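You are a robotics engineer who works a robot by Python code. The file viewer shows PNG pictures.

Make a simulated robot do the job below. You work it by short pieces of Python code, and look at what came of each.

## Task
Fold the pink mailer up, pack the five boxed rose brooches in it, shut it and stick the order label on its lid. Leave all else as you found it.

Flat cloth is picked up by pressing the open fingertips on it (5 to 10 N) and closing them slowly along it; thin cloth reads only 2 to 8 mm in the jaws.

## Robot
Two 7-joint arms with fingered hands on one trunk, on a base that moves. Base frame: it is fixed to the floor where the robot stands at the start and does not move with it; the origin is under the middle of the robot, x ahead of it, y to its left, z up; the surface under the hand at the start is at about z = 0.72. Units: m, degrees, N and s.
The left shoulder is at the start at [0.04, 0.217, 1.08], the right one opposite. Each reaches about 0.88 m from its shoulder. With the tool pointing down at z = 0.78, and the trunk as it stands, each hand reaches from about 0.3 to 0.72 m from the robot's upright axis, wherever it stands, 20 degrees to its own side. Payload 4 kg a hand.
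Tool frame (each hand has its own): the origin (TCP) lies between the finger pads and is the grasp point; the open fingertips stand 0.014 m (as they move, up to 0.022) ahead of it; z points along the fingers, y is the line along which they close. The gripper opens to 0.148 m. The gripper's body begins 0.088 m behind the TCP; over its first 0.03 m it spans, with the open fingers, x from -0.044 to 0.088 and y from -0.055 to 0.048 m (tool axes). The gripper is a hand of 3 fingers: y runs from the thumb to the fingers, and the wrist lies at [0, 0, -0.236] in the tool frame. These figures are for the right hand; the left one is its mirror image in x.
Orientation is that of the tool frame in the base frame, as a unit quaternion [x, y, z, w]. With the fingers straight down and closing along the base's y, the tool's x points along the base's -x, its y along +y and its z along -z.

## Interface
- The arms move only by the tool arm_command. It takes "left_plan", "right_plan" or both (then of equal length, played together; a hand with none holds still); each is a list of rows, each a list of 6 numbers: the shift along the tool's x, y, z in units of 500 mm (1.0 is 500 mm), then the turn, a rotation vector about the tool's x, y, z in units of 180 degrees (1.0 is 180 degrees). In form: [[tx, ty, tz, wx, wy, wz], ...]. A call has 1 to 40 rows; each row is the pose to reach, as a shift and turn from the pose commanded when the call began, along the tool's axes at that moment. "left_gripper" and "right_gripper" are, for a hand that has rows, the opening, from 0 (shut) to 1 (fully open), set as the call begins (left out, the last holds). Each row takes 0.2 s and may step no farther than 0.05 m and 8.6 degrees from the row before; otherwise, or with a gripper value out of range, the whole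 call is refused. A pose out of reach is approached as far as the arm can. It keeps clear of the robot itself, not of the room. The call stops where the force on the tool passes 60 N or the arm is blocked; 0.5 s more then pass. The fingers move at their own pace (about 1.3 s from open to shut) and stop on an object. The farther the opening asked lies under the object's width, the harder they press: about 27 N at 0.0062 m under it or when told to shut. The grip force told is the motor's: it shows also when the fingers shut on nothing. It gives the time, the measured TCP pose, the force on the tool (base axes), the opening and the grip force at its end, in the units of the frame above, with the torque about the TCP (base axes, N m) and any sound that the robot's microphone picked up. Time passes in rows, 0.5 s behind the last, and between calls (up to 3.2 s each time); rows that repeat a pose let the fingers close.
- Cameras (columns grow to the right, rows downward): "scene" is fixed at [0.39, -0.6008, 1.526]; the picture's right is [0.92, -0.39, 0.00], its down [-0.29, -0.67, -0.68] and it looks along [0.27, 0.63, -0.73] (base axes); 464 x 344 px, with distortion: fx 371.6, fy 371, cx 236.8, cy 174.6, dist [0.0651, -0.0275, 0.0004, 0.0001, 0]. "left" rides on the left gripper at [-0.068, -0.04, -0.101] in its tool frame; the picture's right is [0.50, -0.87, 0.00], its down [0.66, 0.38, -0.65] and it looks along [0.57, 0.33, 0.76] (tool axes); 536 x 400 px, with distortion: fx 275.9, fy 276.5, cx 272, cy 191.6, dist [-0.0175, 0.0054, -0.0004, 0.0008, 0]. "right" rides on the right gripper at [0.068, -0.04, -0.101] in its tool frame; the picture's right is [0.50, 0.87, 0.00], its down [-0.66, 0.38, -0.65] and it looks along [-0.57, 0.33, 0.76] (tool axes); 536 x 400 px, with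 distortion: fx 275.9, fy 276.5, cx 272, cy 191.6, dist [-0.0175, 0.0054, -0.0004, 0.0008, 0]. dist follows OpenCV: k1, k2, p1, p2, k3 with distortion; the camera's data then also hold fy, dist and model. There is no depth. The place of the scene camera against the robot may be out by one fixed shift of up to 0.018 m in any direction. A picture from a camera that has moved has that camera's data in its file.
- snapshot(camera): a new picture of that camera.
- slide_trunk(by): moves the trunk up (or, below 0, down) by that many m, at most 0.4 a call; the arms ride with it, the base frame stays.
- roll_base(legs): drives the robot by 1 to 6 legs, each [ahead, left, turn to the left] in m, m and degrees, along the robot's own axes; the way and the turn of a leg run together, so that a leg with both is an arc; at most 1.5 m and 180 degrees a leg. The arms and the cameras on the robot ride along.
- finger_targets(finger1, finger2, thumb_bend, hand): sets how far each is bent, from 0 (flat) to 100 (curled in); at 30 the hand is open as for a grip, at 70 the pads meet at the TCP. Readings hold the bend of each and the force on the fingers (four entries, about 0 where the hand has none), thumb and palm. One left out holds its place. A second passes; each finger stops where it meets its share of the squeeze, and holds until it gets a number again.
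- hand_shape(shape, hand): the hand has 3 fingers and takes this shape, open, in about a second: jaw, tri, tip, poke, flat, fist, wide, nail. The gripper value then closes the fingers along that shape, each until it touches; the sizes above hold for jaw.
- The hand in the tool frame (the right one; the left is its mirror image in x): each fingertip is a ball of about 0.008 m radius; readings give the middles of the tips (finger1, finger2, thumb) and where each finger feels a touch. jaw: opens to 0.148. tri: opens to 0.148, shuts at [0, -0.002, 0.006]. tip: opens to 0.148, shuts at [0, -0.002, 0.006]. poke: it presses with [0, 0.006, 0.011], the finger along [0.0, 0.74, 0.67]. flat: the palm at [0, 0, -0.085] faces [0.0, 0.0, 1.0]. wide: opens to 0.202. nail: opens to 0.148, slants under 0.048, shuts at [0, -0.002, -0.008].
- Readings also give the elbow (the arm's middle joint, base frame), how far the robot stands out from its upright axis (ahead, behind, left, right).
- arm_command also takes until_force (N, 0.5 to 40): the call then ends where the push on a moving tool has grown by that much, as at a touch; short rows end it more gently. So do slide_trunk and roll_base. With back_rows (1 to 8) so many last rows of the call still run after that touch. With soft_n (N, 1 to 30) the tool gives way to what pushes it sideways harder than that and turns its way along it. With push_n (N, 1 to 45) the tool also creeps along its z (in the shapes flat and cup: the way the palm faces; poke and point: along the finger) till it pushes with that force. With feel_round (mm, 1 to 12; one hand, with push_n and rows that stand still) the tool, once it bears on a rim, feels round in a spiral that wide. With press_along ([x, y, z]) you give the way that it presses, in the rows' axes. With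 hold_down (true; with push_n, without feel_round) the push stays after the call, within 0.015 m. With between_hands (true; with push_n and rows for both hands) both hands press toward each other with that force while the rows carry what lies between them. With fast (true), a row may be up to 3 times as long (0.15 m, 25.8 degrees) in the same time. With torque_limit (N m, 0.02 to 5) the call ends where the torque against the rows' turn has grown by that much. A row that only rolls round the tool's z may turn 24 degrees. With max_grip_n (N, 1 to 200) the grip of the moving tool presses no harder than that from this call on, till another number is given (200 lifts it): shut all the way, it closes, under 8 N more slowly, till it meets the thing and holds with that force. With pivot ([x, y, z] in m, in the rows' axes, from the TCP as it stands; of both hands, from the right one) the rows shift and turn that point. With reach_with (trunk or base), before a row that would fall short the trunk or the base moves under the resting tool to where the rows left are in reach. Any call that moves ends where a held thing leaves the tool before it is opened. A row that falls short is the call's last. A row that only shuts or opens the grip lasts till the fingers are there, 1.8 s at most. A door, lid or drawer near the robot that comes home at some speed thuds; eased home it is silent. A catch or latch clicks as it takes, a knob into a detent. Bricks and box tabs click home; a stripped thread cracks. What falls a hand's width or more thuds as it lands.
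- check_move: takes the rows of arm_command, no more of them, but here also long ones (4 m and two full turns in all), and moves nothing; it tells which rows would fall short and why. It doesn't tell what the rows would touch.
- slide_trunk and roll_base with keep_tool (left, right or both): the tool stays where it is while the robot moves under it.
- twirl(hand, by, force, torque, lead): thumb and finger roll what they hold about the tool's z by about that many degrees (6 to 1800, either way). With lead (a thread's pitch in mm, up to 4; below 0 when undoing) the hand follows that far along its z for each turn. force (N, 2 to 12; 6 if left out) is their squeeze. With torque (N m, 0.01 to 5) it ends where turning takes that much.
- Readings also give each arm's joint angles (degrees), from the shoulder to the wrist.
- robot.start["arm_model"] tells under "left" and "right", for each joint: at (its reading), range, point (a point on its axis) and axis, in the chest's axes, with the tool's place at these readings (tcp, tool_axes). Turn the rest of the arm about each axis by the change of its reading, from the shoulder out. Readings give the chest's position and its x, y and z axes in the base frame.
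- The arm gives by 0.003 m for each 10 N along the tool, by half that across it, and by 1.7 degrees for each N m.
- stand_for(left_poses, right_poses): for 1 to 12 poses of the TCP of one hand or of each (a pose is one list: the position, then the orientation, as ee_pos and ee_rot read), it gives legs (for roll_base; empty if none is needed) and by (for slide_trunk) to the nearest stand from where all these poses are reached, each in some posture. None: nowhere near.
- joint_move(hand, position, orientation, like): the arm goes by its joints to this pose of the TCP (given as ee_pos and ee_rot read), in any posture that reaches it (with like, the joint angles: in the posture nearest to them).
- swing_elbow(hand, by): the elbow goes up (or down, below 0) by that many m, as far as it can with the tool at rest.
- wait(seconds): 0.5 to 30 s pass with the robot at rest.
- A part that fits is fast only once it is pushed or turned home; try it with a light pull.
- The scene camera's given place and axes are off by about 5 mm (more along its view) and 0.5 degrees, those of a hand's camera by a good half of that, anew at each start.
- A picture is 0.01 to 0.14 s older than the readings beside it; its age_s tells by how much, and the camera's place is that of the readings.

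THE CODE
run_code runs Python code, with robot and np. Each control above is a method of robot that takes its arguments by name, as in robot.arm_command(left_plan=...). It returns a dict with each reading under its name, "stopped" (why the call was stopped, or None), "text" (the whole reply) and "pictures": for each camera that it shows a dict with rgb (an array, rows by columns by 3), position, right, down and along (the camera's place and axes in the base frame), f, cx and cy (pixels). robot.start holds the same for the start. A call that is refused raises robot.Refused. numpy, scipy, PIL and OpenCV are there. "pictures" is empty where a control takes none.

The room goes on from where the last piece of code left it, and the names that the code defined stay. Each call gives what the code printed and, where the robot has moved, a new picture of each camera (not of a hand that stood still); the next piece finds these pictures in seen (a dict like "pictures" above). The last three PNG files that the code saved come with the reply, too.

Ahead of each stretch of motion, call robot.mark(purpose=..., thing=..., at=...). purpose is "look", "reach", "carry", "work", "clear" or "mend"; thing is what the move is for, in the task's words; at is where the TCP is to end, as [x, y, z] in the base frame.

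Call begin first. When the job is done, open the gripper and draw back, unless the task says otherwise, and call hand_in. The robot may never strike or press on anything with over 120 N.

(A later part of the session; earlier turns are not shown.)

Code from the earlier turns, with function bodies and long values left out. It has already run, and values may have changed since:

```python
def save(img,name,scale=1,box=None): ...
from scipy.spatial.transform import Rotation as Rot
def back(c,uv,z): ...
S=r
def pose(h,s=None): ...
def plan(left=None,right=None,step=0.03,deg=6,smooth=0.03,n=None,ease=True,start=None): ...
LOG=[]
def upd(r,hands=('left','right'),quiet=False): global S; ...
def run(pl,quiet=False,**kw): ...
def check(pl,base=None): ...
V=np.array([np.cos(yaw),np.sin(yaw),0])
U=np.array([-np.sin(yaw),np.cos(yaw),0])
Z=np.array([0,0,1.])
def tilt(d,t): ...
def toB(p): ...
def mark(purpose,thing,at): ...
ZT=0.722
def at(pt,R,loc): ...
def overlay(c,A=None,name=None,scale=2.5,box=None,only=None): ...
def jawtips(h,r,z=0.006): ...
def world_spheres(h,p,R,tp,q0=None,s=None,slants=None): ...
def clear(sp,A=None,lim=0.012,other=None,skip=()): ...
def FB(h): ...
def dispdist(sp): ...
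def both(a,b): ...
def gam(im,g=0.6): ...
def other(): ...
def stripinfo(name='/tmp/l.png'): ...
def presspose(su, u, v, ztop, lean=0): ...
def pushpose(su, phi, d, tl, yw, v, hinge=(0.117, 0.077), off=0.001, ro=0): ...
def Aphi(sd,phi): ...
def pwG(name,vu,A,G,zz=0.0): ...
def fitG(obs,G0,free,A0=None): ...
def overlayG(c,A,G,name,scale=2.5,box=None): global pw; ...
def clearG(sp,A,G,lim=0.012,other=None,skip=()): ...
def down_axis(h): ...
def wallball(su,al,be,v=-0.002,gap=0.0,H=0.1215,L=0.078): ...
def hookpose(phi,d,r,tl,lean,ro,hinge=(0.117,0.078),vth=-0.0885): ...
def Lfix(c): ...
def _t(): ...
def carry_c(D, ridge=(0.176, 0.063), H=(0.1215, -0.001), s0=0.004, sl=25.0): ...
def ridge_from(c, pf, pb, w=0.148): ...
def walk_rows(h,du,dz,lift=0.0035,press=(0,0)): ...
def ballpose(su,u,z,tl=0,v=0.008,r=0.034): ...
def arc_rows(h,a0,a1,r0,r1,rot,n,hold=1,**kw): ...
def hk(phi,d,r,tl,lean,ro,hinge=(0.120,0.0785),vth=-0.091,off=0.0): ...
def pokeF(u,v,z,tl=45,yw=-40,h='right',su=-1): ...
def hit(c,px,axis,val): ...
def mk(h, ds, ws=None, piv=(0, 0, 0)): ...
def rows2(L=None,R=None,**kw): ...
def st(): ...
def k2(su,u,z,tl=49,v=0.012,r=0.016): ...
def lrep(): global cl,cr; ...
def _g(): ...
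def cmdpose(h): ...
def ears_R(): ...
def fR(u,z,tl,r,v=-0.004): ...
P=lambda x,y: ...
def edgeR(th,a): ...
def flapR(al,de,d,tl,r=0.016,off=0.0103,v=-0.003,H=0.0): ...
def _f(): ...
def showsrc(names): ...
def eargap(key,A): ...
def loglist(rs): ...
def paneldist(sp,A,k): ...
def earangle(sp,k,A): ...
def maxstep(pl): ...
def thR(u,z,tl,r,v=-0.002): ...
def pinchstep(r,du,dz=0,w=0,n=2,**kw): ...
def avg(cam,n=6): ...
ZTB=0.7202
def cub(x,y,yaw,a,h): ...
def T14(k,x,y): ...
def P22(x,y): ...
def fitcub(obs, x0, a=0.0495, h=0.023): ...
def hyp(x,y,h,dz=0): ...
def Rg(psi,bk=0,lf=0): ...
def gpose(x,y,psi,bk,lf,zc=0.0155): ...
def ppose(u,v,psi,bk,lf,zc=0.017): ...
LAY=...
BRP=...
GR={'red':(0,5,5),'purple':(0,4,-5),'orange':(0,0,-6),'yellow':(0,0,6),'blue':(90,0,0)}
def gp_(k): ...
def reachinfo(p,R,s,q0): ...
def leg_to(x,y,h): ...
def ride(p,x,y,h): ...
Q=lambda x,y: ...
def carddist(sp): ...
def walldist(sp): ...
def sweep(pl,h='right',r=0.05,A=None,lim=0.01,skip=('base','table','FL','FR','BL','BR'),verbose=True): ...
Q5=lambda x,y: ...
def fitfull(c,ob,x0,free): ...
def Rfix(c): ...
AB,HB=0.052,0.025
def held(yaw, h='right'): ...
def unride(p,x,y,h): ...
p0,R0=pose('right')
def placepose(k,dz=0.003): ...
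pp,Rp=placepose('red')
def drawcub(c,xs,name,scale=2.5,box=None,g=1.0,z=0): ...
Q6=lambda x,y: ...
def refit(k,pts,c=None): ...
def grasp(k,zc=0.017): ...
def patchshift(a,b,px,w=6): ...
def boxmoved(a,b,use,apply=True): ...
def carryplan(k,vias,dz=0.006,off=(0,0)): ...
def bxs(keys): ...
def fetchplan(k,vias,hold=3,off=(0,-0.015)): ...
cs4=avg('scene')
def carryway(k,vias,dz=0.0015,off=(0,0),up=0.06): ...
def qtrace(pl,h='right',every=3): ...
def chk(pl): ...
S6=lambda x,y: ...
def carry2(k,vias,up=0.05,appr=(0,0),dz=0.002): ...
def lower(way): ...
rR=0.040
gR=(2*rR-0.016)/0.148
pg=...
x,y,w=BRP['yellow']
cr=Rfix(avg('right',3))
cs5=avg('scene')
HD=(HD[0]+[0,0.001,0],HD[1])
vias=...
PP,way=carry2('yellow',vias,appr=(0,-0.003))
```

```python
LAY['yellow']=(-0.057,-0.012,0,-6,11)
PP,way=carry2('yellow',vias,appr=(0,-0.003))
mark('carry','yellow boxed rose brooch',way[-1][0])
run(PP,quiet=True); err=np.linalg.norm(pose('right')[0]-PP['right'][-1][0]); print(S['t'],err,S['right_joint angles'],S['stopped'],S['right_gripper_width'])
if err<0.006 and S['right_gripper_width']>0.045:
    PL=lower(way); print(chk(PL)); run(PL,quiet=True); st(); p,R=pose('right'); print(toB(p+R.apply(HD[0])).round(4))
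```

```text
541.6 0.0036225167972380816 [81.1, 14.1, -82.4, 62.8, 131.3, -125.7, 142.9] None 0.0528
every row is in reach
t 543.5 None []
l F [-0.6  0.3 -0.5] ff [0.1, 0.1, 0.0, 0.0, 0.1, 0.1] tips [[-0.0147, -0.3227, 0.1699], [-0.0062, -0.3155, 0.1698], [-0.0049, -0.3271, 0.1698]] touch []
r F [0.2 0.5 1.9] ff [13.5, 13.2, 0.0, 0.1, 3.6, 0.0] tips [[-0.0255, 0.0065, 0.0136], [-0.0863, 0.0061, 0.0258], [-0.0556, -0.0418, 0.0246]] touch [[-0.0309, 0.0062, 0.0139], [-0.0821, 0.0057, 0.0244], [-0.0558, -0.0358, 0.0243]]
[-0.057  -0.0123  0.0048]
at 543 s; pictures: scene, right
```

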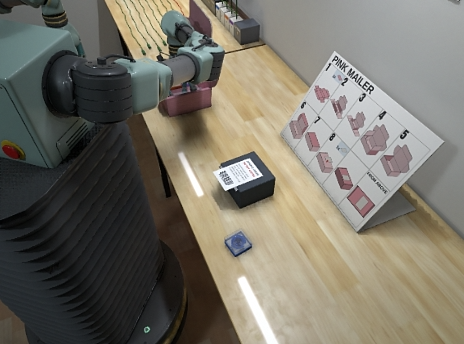

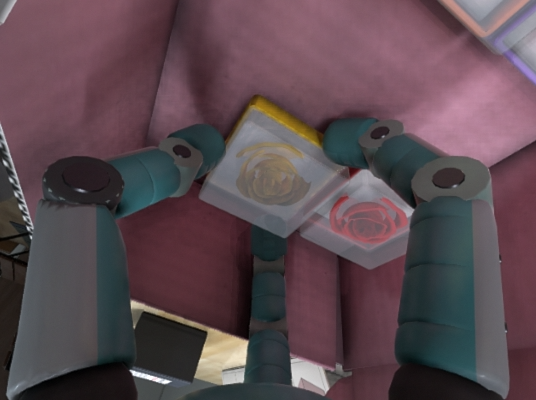

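```python
STC=(0.195,0.555,0.0); dh=S['robot x, y, heading'][2]
p,R=pose('right'); pr=unride([0.495,0.085,0.89],*STC); plf=unride([0.615,0.85,0.90],*STC); print(pr,plf)
r_=plan(right=[(p-R.apply([0,0,0.05]),R),(p-R.apply([0,0,0.112]),R),(np.array([0.66,0.36,0.875]),Rg(22,-2,5)),(pr,Rg(70))],step=0.033,deg=6,smooth=0.03)['right']
r_=[(p+0.001*V,R)]*3+r_
l_=plan(left=[(plf,Rot.from_euler('z',dh,degrees=True)*tilt(-U,20))],n=len(r_)-3)['left']
PP=both([pose('left')]*3+l_,r_); print(len(r_),maxstep(PP)); check(PP); sweep({'right':r_},r=rR,lim=0.004)
```

```text
[0.7539 0.0786 0.89  ] [0.242  0.6596 0.9   ]
20 {'left': (np.float64(0.0117), np.float64(1.64)), 'right': (np.float64(0.0442), np.float64(7.08))}
every row is in reach
left fingertips at the last pose, as now bent (base frame): [[0.243, 0.651, 0.895], [0.249, 0.659, 0.895], [0.239, 0.661, 0.893]]
right fingertips at the last pose, as now bent (base frame): [[0.729, 0.107, 0.883], [0.787, 0.085, 0.883], [0.742, 0.05, 0.883]]
   0 f2-prox:R2R=4
   1 f2-prox:R2R=4
   2 f2-prox:R2R=4
{'card': (0.153, 'f2-tip', 19), 'wall': (0.291, 'elbow', 12), 'disp': (0.066, 'th-tip', 16)} q end [53.0, 95.0, -55.0, 124.0, 124.0, -105.0, 43.0]
at 543 s; pictures: scene
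```

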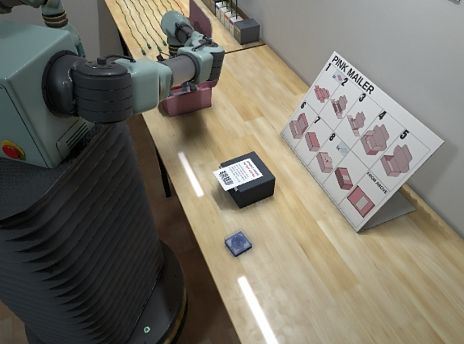

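```python
pr=unride([0.555,0.165,0.89],*STC); print(pr)
r_=plan(right=[(p-R.apply([0,0,0.05]),R),(p-R.apply([0,0,0.112]),R),(np.array([0.66,0.37,0.875]),Rg(26,-2,5)),(pr,Rg(68))],step=0.031,deg=6,smooth=0.03)['right']
r_=[(p+0.001*V,R)]*3+r_
l_=plan(left=[(plf,Rot.from_euler('z',dh,degrees=True)*tilt(-U,20))],n=len(r_)-3)['left']
PP=both([pose('left')]*3+l_,r_); print(len(r_),maxstep(PP)); check(PP); sweep({'right':r_},r=rR,lim=0.003)
mark('clear','yellow boxed rose brooch',pr)
run(PP,quiet=True,right_gripper=gR); print(S['t'],S['stopped'],other(),S['right_joint angles'],S['right_gripper_width'],S['right_finger forces'])
cs6=avg('scene'); save(cs6['rgb'],'s.png',6,(100,0,300,190))
if max(S['right_finger forces'])<1 and not S['stopped']:
    lg=leg_to(*STC); print(lg); mark('reach','blue boxed rose brooch',[0.555,0.165,0.89])
    upd(robot.roll_base(legs=[lg]),quiet=True); print(S['robot x, y, heading'],S['chest position'],other(),S['stopped'],pose('right')[0],pose('left')[0])
```

```text
[0.7307 0.1759 0.89  ]
19 {'left': (np.float64(0.0123), np.float64(1.74)), 'right': (np.float64(0.0393), np.float64(7.47))}
every row is in reach
left fingertips at the last pose, as now bent (base frame): [[0.243, 0.651, 0.895], [0.249, 0.659, 0.895], [0.239, 0.661, 0.893]]
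right fingertips at the last pose, as now bent (base frame): [[0.708, 0.205, 0.883], [0.765, 0.181, 0.882], [0.718, 0.148, 0.883]]
{'card': (0.173, 'f2-tip', 18), 'wall': (0.292, 'elbow', 12), 'disp': (0.077, 'th-tip', 18)} q end [58.0, 76.0, -51.0, 124.0, 131.0, -125.0, 71.0]
547.9 None [] [58.3, 76.4, -52.1, 124.4, 131.2, -123.9, 71.2] 0.0651 [0.0, 0.0, 0.0, 0.0, 0.0, 0.0]
[0.173323652337448, 0.38302006630293056, -50.3]
[0.1946, 0.553, 0.5] [0.1951, 0.5522, 1.1212] [] None [0.5535 0.1633 0.8883] [0.6076 0.8485 0.9012]
at 551 s; pictures: scene, right, left, s.png
```

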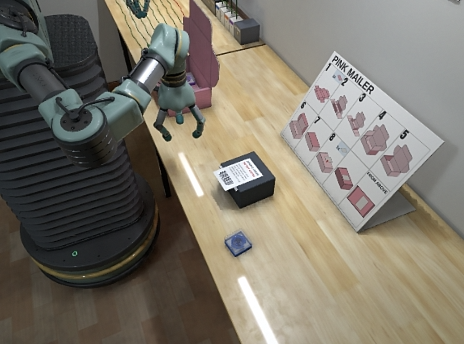

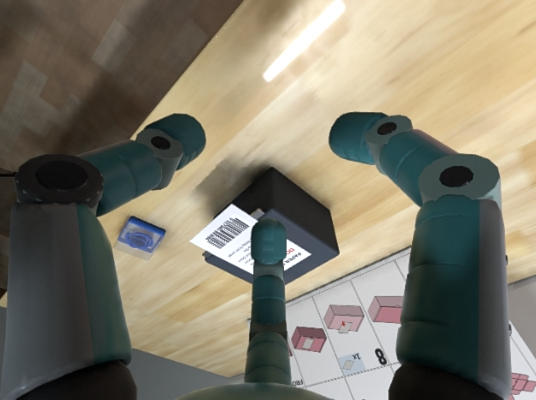

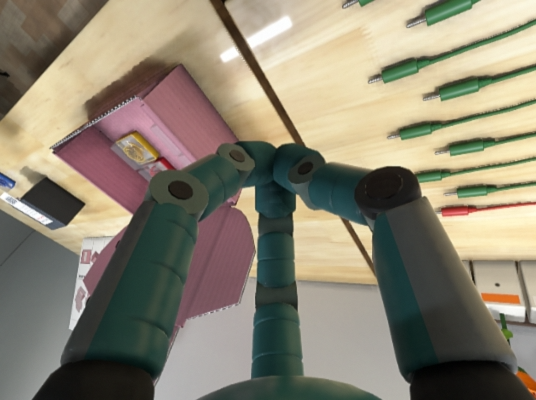

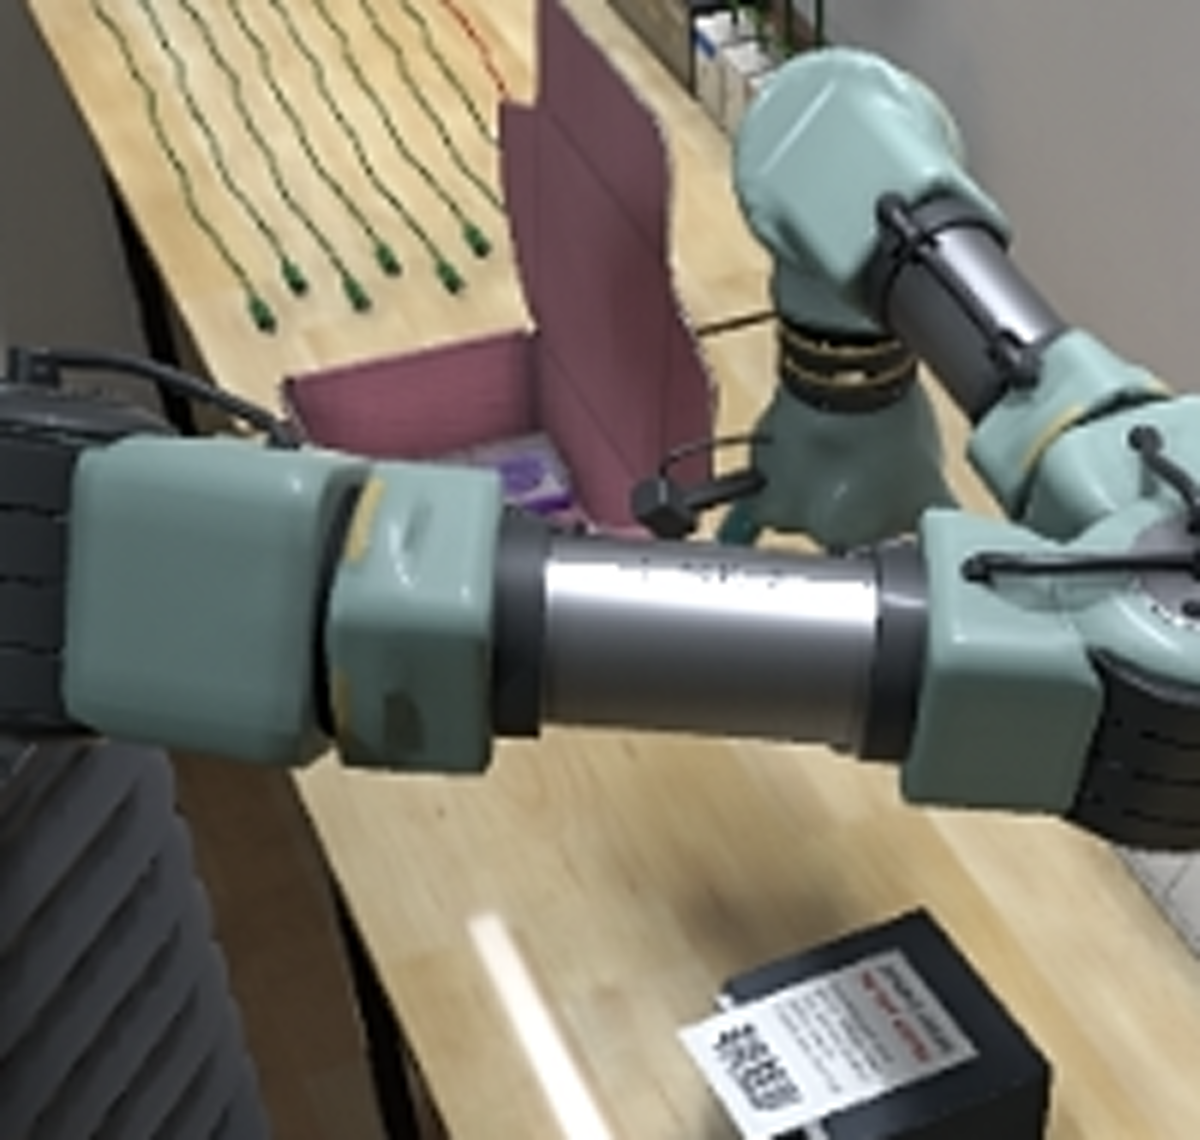

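```python
cr=Rfix(avg('right',3)); CR2=cr; CL2=Lfix(avg('left',3))
drawcub(cr,[BRP['blue']],'b.png',8,(95,195,195,280),0.7)
GR['blue']=(90,0,0); LAY['blue']=(0,-0.034,180,0,0)
x,y,w=BRP['blue']; pg,Rq=gpose(x,y,w+90,0,0,zc=0.015)
PP=plan(right=[(np.array([0.565,0.02,0.885]),Rg(55)),(pg+[-0.008,0.005,0.115],Rg(w+84)),(pg+0.055*Z,Rq)],step=0.033,deg=6,smooth=0.03)
print(len(PP['right']),maxstep(PP),chk({'right':PP['right']+[(pg,Rq)]})); sweep({'right':PP['right']+[(pg,Rq)]},r=0.048)
```

```text
15 {'right': (np.float64(0.0291), np.float64(7.89))} every row is in reach
{'card': (0.241, 'f2-prox', 15), 'wall': (0.457, 'wrist', 14), 'disp': (0.048, 'f2-prox', 15)} q end [40.0, 66.0, -34.0, 50.0, 102.0, -102.0, -95.0]
at 551 s; pictures: scene, b.png
```

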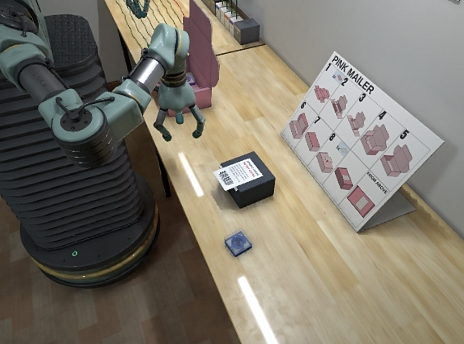

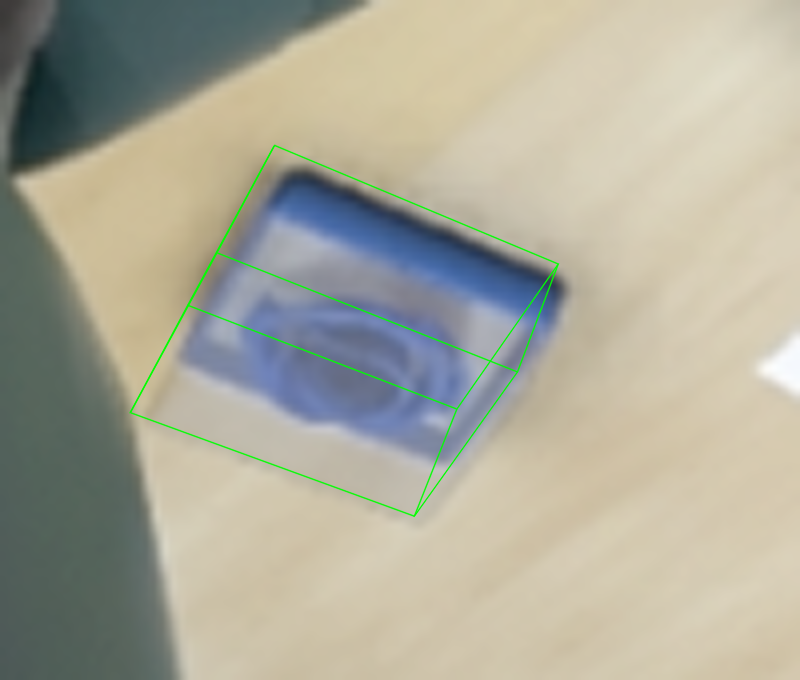

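```python
mark('reach','blue boxed rose brooch',pg)
run(PP,quiet=True); print(S['t'],S['stopped'],other(),S['right_joint angles'])
cr=Rfix(avg('right',3)); CR3=cr; drawcub(cr,[BRP['blue']],'r.png',6,(180,10,360,190),0.7)
cs7=avg('scene'); boxmoved(cs5,cs7,[0,1,2,4],False); save(gam(CL2['rgb'],0.8),'l.png',6,(40,55,260,240))
```

```text
554.6 None [] [43.8, 71.0, -35.5, 55.5, 109.0, -109.9, -88.7]
SL (-0.077, 0.1955) [147.7  61.8] [0. 0.] 0.997
SL (0.077, 0.1955) [187.8  53.7] [0. 0.] 0.998
SR (0.077, -0.1205) [211.4 105.8] [0. 0.] 0.999
DL (0.273, 0.176) [183.4  14.8] [0. 0.] 0.996
fit [0.6531 0.5551] 0.9 {} res [0. 0. 0. 0. 0. 0. 0. 0.]
at 555 s; pictures: scene, right, r.png, l.png
```

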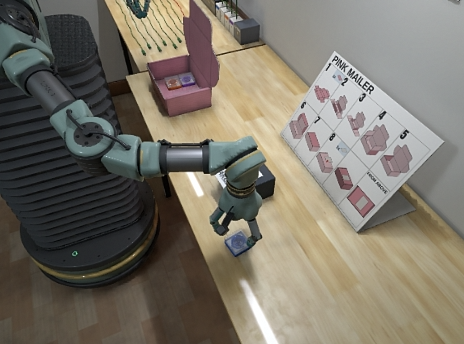

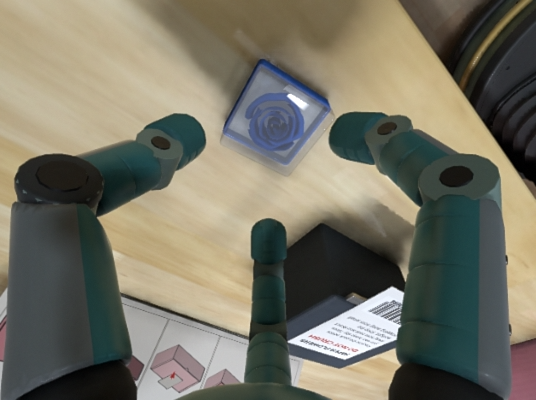

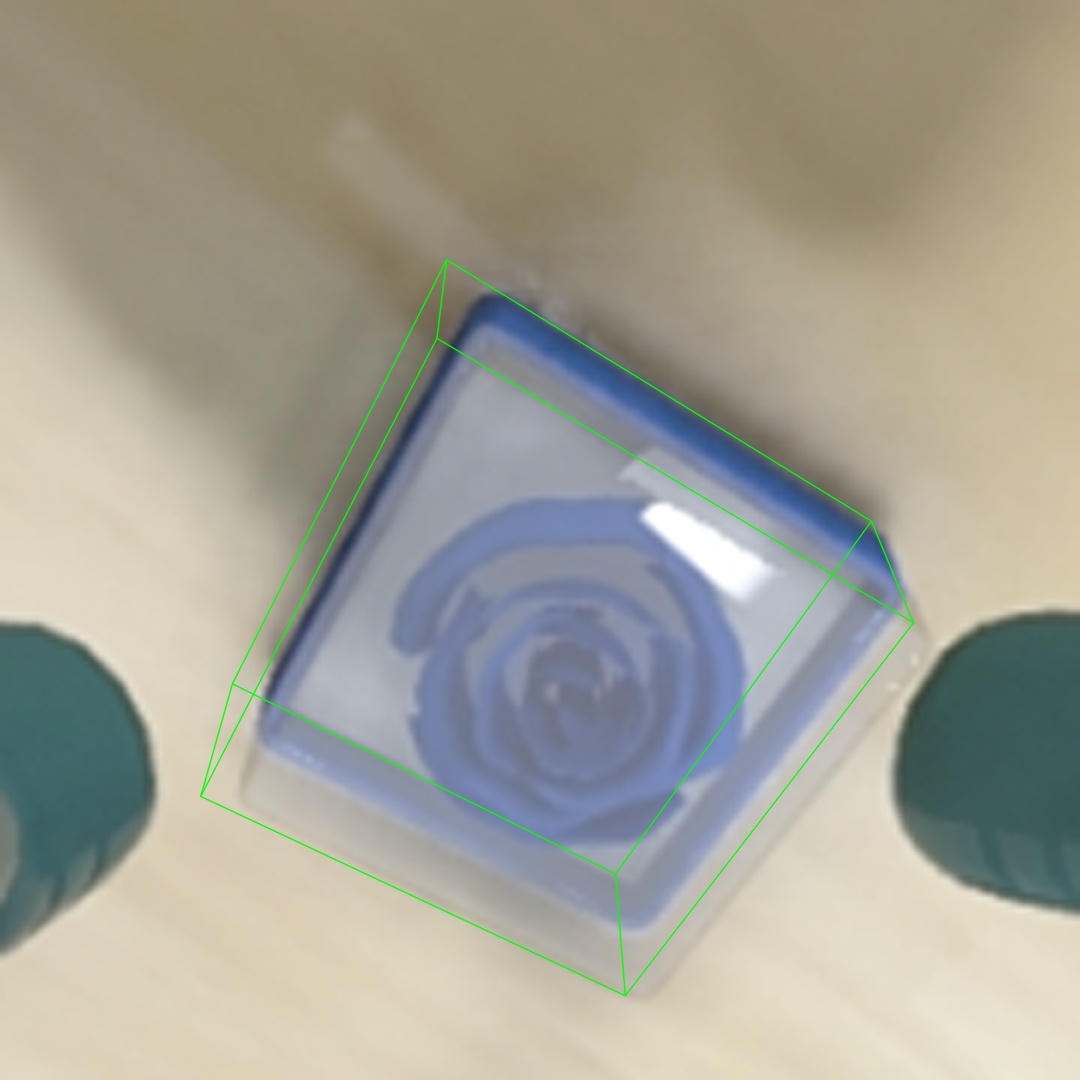

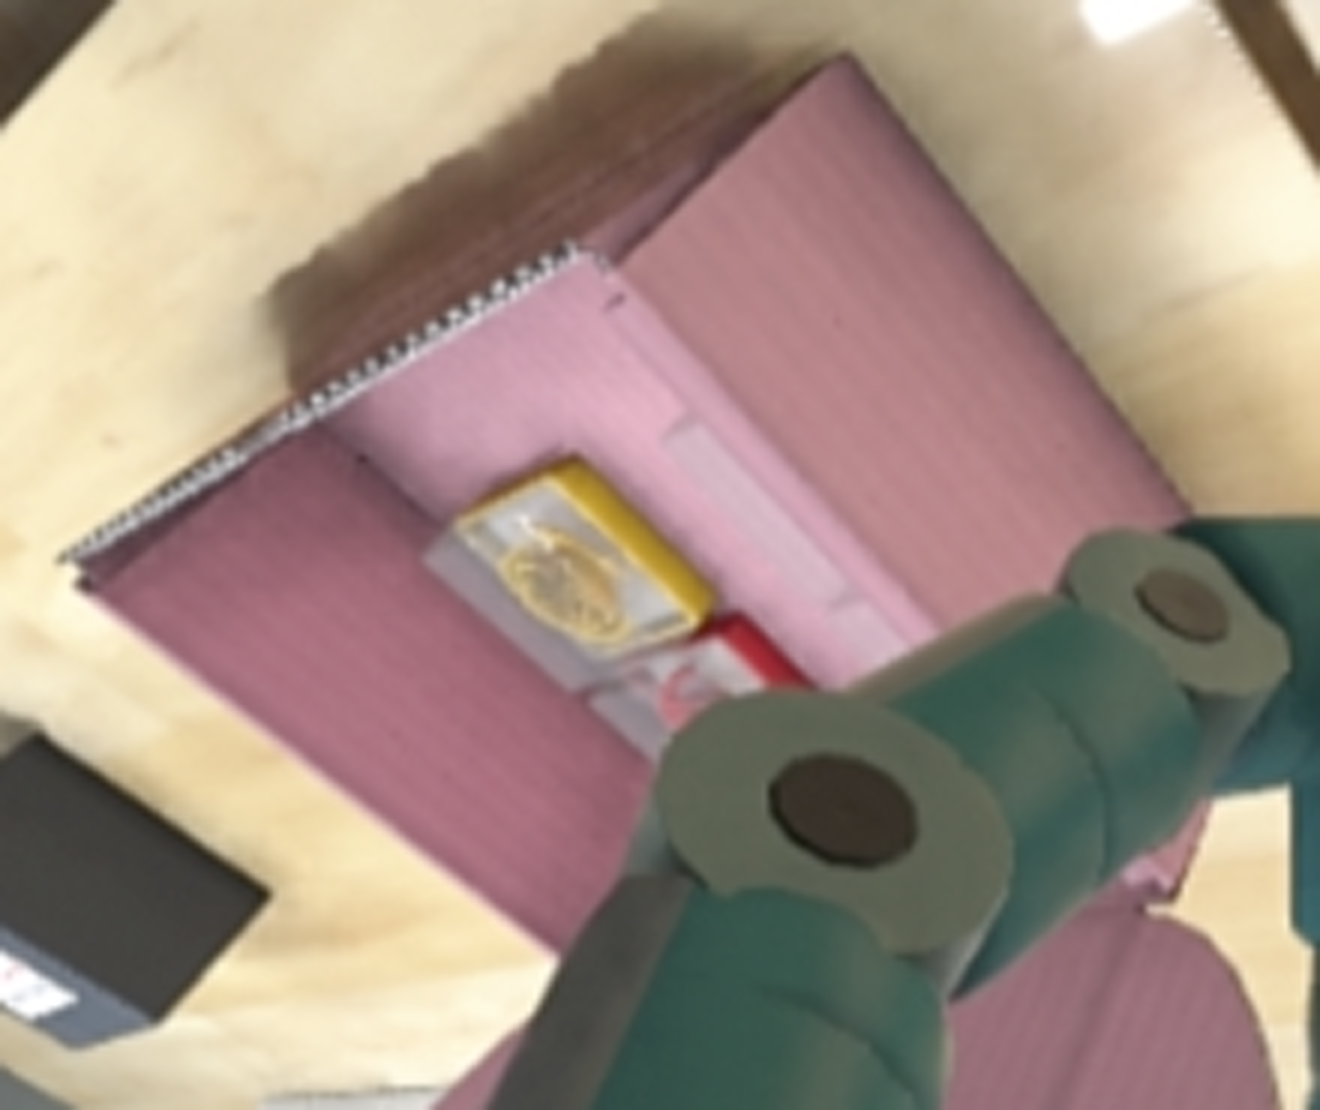

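```python
refit('blue',[(483,283,0),(878,528,0),(935,640,1),(640,1005,1),(236,797,1)])
grasp('blue',0.015)
HD=held(BRP['blue'][2]); HD=(HD[0]+[0,0.001,0],HD[1]); print(HD[0].round(4))
LAY['blue']=(-0.001,-0.035,180,0,0); pp,Rp=placepose('blue',0.002); p0,R0=pose('right')
PP=plan(right=[(p0+0.07*Z,R0),(np.array([0.575,-0.06,0.875]),Rg(112)),(np.array([0.57,0.15,0.885]),Rg(138)),(np.array([0.60,0.42,0.865]),Rg(168)),(pp+0.105*Z,Rp),(pp+0.042*Z,Rp)],step=0.033,deg=6,smooth=0.03)
print(len(PP['right']),maxstep(PP),chk({'right':PP['right']+[(pp,Rp)]})); sweep({'right':PP['right']+[(pp,Rp)]},r=0.04,lim=0.008)
print(np.round([p+R.apply(HD[0]) for p,R in PP['right'][:14]],3).tolist())
```

```text
blue [ 0.5964 -0.1272 11.5914] [-1.2 -1.6  2.4  1.5  0.3 -0.1  0.5  0.1 -1.9  1.2]
down [ 0.1 -0.2 -0.3] [0.2, 0.0, 0.0, 0.0, 0.0, 0.0] [-0.0006  0.0012 -0.0005] [0.0144 0.0143 0.0157]
grip 0.0484 [0.0, 0.1, 0.0, 0.0, 0.2, 0.1] None [0.3 0.3 0.2] []
Traceback (most recent call last):
  File "code363", line 3, in <module>
    HD=held(BRP['blue'][2]); HD=(HD[0]+[0,0.001,0],HD[1]); print(HD[0].round(4))
  File "code339", line 5, in held
    p,R=pose(h); t=np.array(S[h+'_touch'],float); c=np.array([(t[0,0]+t[1,0])/2,t[2,1]+AB/2,t[2,2]])
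                            ~^^^^^^^^^^^^
KeyError: 'right_touch'
at 558 s; pictures: scene, right
```

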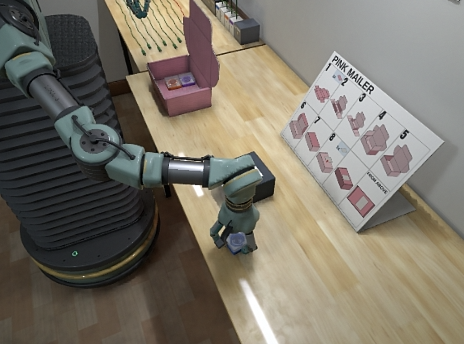

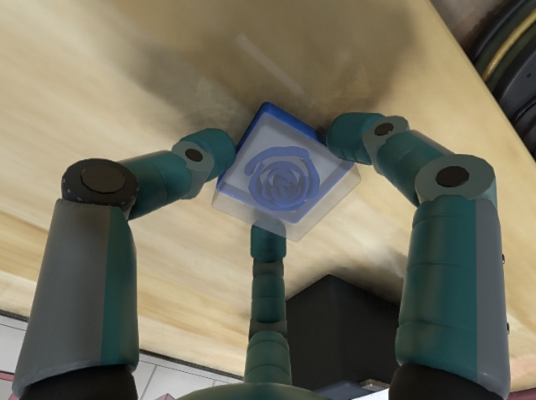

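```python
print(S['right_fingertips'],S['right_gripper_force'],S['t'],LOG[-2]['t'])
r=robot.snapshot(camera='right'); print([k for k in r.keys()]); print(r['text'][:900])
save(gam(r['pictures']['right']['rgb'],0.7),'r.png',5,(150,70,400,280))
```

```text
[[0.0342, 0.0191, 0.0063], [-0.0341, 0.019, 0.0058], [-0.0004, -0.0247, 0.0063]] 0.1 557.9 556.0
['stopped', 'text', 'taken', 'pictures']
taken
at 558 s; pictures: r.png
```

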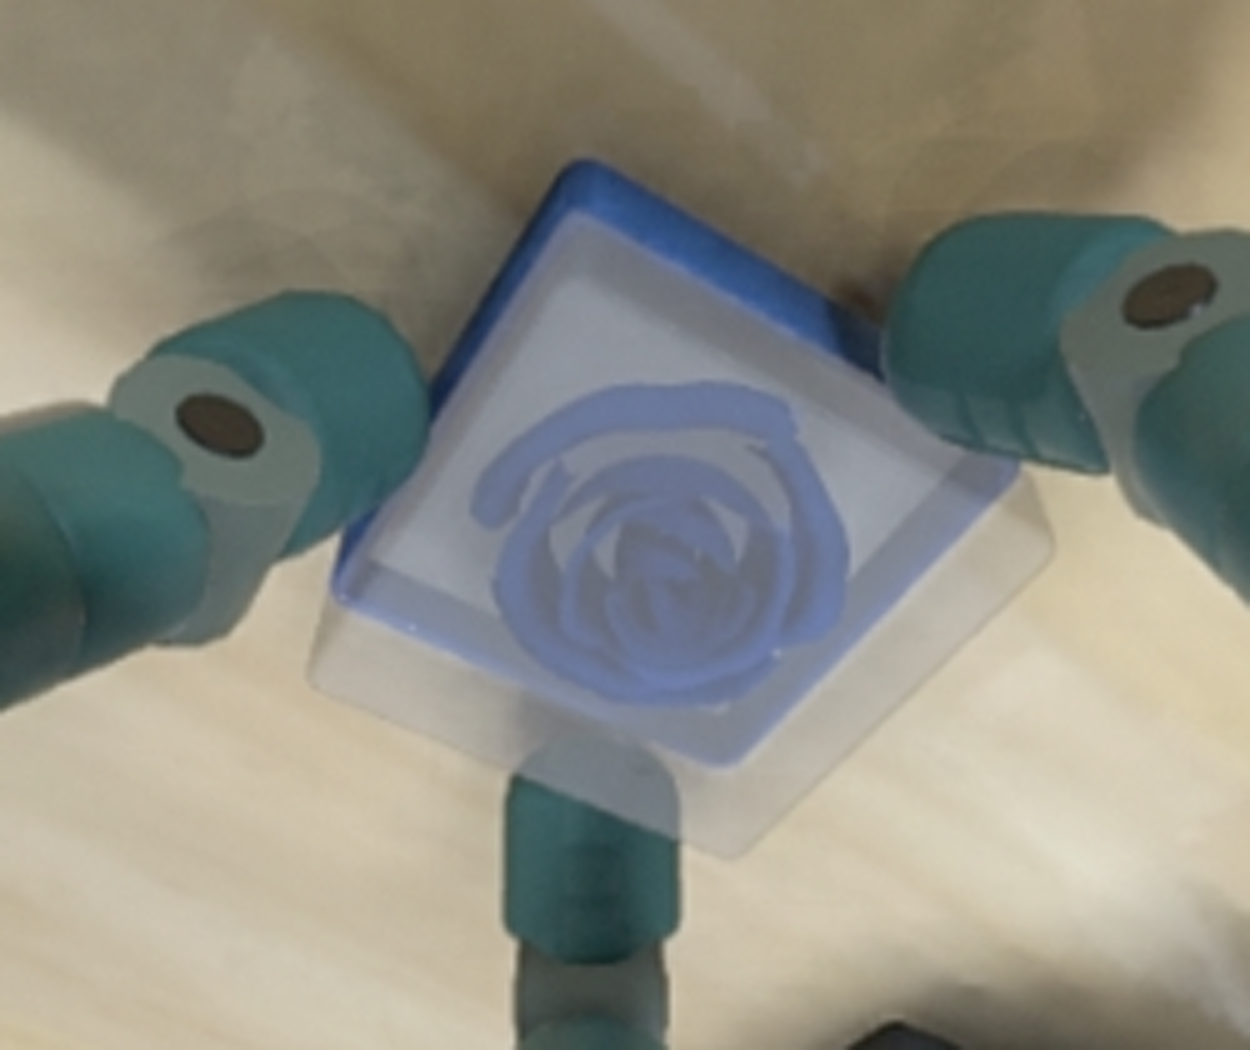

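```python
upd(robot.arm_command(right_plan=[[0]*6],right_gripper=0.0,max_grip_n=12),('right',),quiet=True)
print(S['t'],S['right_gripper_width'],S['right_gripper_force'],S['right_finger forces'],S.get('right_touch'),S['right_fingertips'],FB('right'),other())
```

```text
558.8 0.0351 0.1 [0.1, 0.0, 0.1, 0.0, 0.2, 0.0] None [[0.0342, 0.0191, 0.0063], [-0.0341, 0.019, 0.0058], [-0.0004, -0.013, 0.0063]] [ 0.2 -0.4  0.4] []
at 559 s; pictures: scene, right
```

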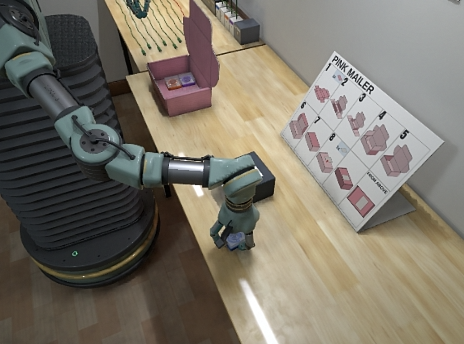

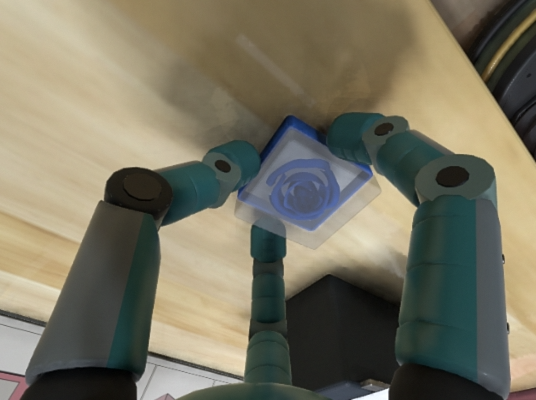

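```python
cr=Rfix(avg('right',3)); p,R=pose('right')
x0=p+R.apply([0,0.019,0]); 
xb,res=fitcub([(cr,np.array([291,113.]),0),(cr,np.array([382,190.]),1),(cr,np.array([314,250.]),1),(cr,np.array([233,213.]),1)],(x0[0],x0[1],11.6),AB,HB); print(xb.round(4),res,R.inv().apply(np.r_[xb[:2],p[2]]-p).round(4))
drawcub(cr,[xb],'r.png',5,(180,70,420,280),0.7)
```

```text
[ 0.5951 -0.1053  9.0199] [-0.8 -1.9  1.6  1.5 -0.6 -0.4 -0.3  1.7] [-0.0035  0.0223 -0.0001]
at 559 s; pictures: r.png
```

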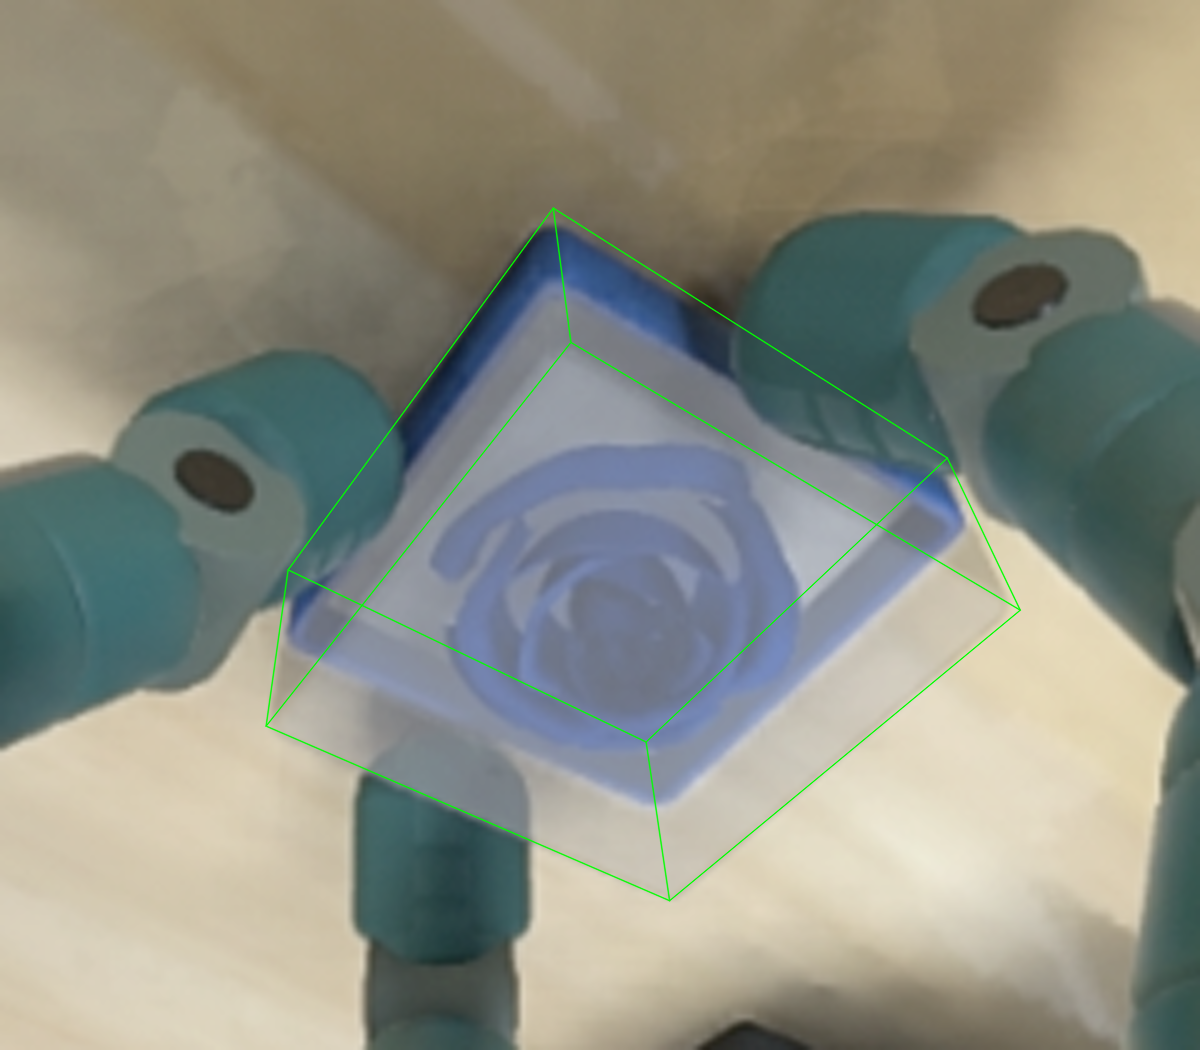

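```python
c=p+R.apply([-0.002,0.0205,0]); BRP['blue']=(c[0],c[1],9.3)
pg,Rq=at(np.array([c[0],c[1],ZTB+0.0175]),Rg(99.3),(0,0.001,0.006))
PP=plan(right=[(p+0.0025*Z,R),(pg,Rq)],n=4,ease=False)
mark('mend','blue boxed rose brooch',pg)
run(PP,quiet=True,right_gripper=(2*0.046-0.016)/0.148); print(S['t'],S['right_fingertips'],S['right_finger forces'],FB('right'))
upd(robot.arm_command(right_plan=[[0]*6],right_gripper=0.0,max_grip_n=12),('right',),quiet=True)
print(S['t'],S['right_gripper_width'],S['right_gripper_force'],S['right_finger forces'],S.get('right_touch'),S['right_fingertips'],FB('right'),other())
```

```text
560.2 [[0.0398, 0.0235, 0.0054], [-0.0401, 0.0223, 0.0057], [-0.0002, -0.0463, 0.0061]] [0.0, 0.0, 0.1, 0.1, 0.0, 0.1] [-0.5 -0.3 -0.9]
562.3 0.0481 12.5 [9.9, 10.0, 0.0, 0.0, 8.7, 0.0] [[0.0251, 0.0168, 0.0059], [-0.0257, 0.0168, 0.0052], [0.001, -0.0213, 0.0045]] [[0.0314, 0.0172, 0.006], [-0.0312, 0.017, 0.0054], [0.0004, -0.0255, 0.0048]] [ 0.4 -0.8 -0.2] []
at 562 s; pictures: scene, right
```

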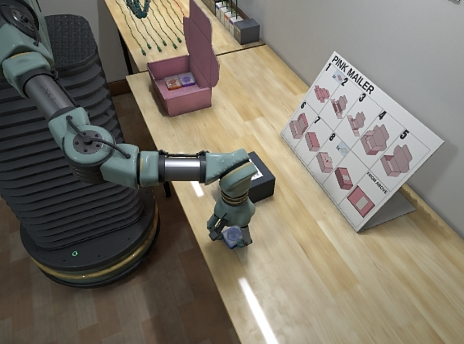

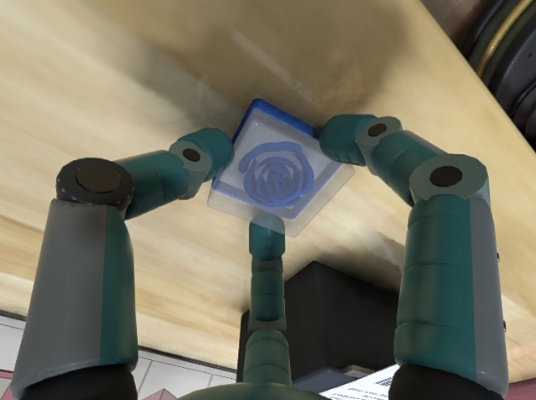

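```python
HD=held(BRP['blue'][2]); HD=(HD[0]+[0,0.001,0],HD[1]); print(HD[0].round(4))
LAY['blue']=(-0.001,-0.038,180,0,0); pp,Rp=placepose('blue',0.002); p0,R0=pose('right')
PP=plan(right=[(p0+0.08*Z+[-0.008,0,0],R0),(np.array([0.57,-0.06,0.875]),Rg(110)),(np.array([0.57,0.15,0.885]),Rg(138)),(np.array([0.60,0.42,0.865]),Rg(168)),(pp+0.105*Z,Rp),(pp+0.042*Z,Rp)],step=0.033,deg=6,smooth=0.03)
t=chk({'right':PP['right']+[(pp,Rp)]}); print(len(PP['right']),maxstep(PP),t); sweep({'right':PP['right']+[(pp,Rp)]},r=0.04,lim=0.008)
print(np.round([p+R.apply(HD[0]) for p,R in PP['right'][:12]],3).tolist())
```

```text
[-0.0002  0.0056  0.0238]
25 {'right': (np.float64(0.0441), np.float64(5.64))} every row is in reach
{'card': (0.252, 'f2-prox', 0), 'wall': (0.43, 'th-prox', 22), 'disp': (0.03, 'f2-prox', 0)} q end [48.0, 8.0, -60.0, 100.0, 111.0, -151.0, -47.0]
[[0.593, -0.103, 0.741], [0.591, -0.103, 0.763], [0.588, -0.101, 0.787], [0.583, -0.092, 0.81], [0.576, -0.075, 0.83], [0.57, -0.05, 0.847], [0.568, -0.018, 0.853], [0.567, 0.018, 0.855], [0.567, 0.057, 0.857], [0.567, 0.097, 0.858], [0.566, 0.14, 0.86], [0.569, 0.183, 0.859]]
at 562 s; pictures: scene
```

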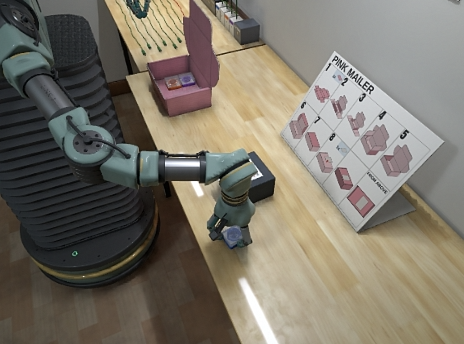

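```python
mark('carry','blue boxed rose brooch',pp)
run(PP,quiet=True); st(); p,R=pose('right'); print(toB(p+R.apply(HD[0])).round(4),S['right_joint angles'])
LAY['orange']=(0.055,-0.0105)+LAY['orange'][2:]
cr=Rfix(avg('right',3)); cr2=dict(cr,rgb=overlay(dict(cr,rgb=gam(cr['rgb'],0.6)),None,None,1,only=['R2R','F','R2L'])); drawcub(cr2,bxs(['orange','yellow','blue']),'r.png',2.5,z=0.0018)
cl=Lfix(avg('left',3)); drawcub(cl,bxs(['orange','yellow','blue']),'l.png',6,(40,55,260,240),0.7,z=0.0018)
```

```text
t 568.7 None []
l F [ 0.1 -0.2 -0.2] ff [0.0, 0.0, 0.1, 0.0, 0.0, 0.1] tips [[0.2926, -0.0468, 0.1747], [0.2926, -0.0357, 0.1747], [0.3016, -0.0422, 0.1712]] touch []
r F [-0.3 -0.1  0.4] ff [12.2, 12.4, 0.1, 0.1, 5.8, 0.1] tips [[-0.0312, -0.0466, 0.0592], [0.0303, -0.0465, 0.0597], [-0.0011, -0.0041, 0.06]] touch [[-0.027, -0.0471, 0.0598], [0.0251, -0.0468, 0.0587], [-0.0017, -0.0093, 0.0601]]
[-0.001  -0.0347  0.0415] [60.6, 12.3, -69.9, 103.1, 115.8, -137.7, -46.3]
at 569 s; pictures: scene, right, r.png, l.png
```

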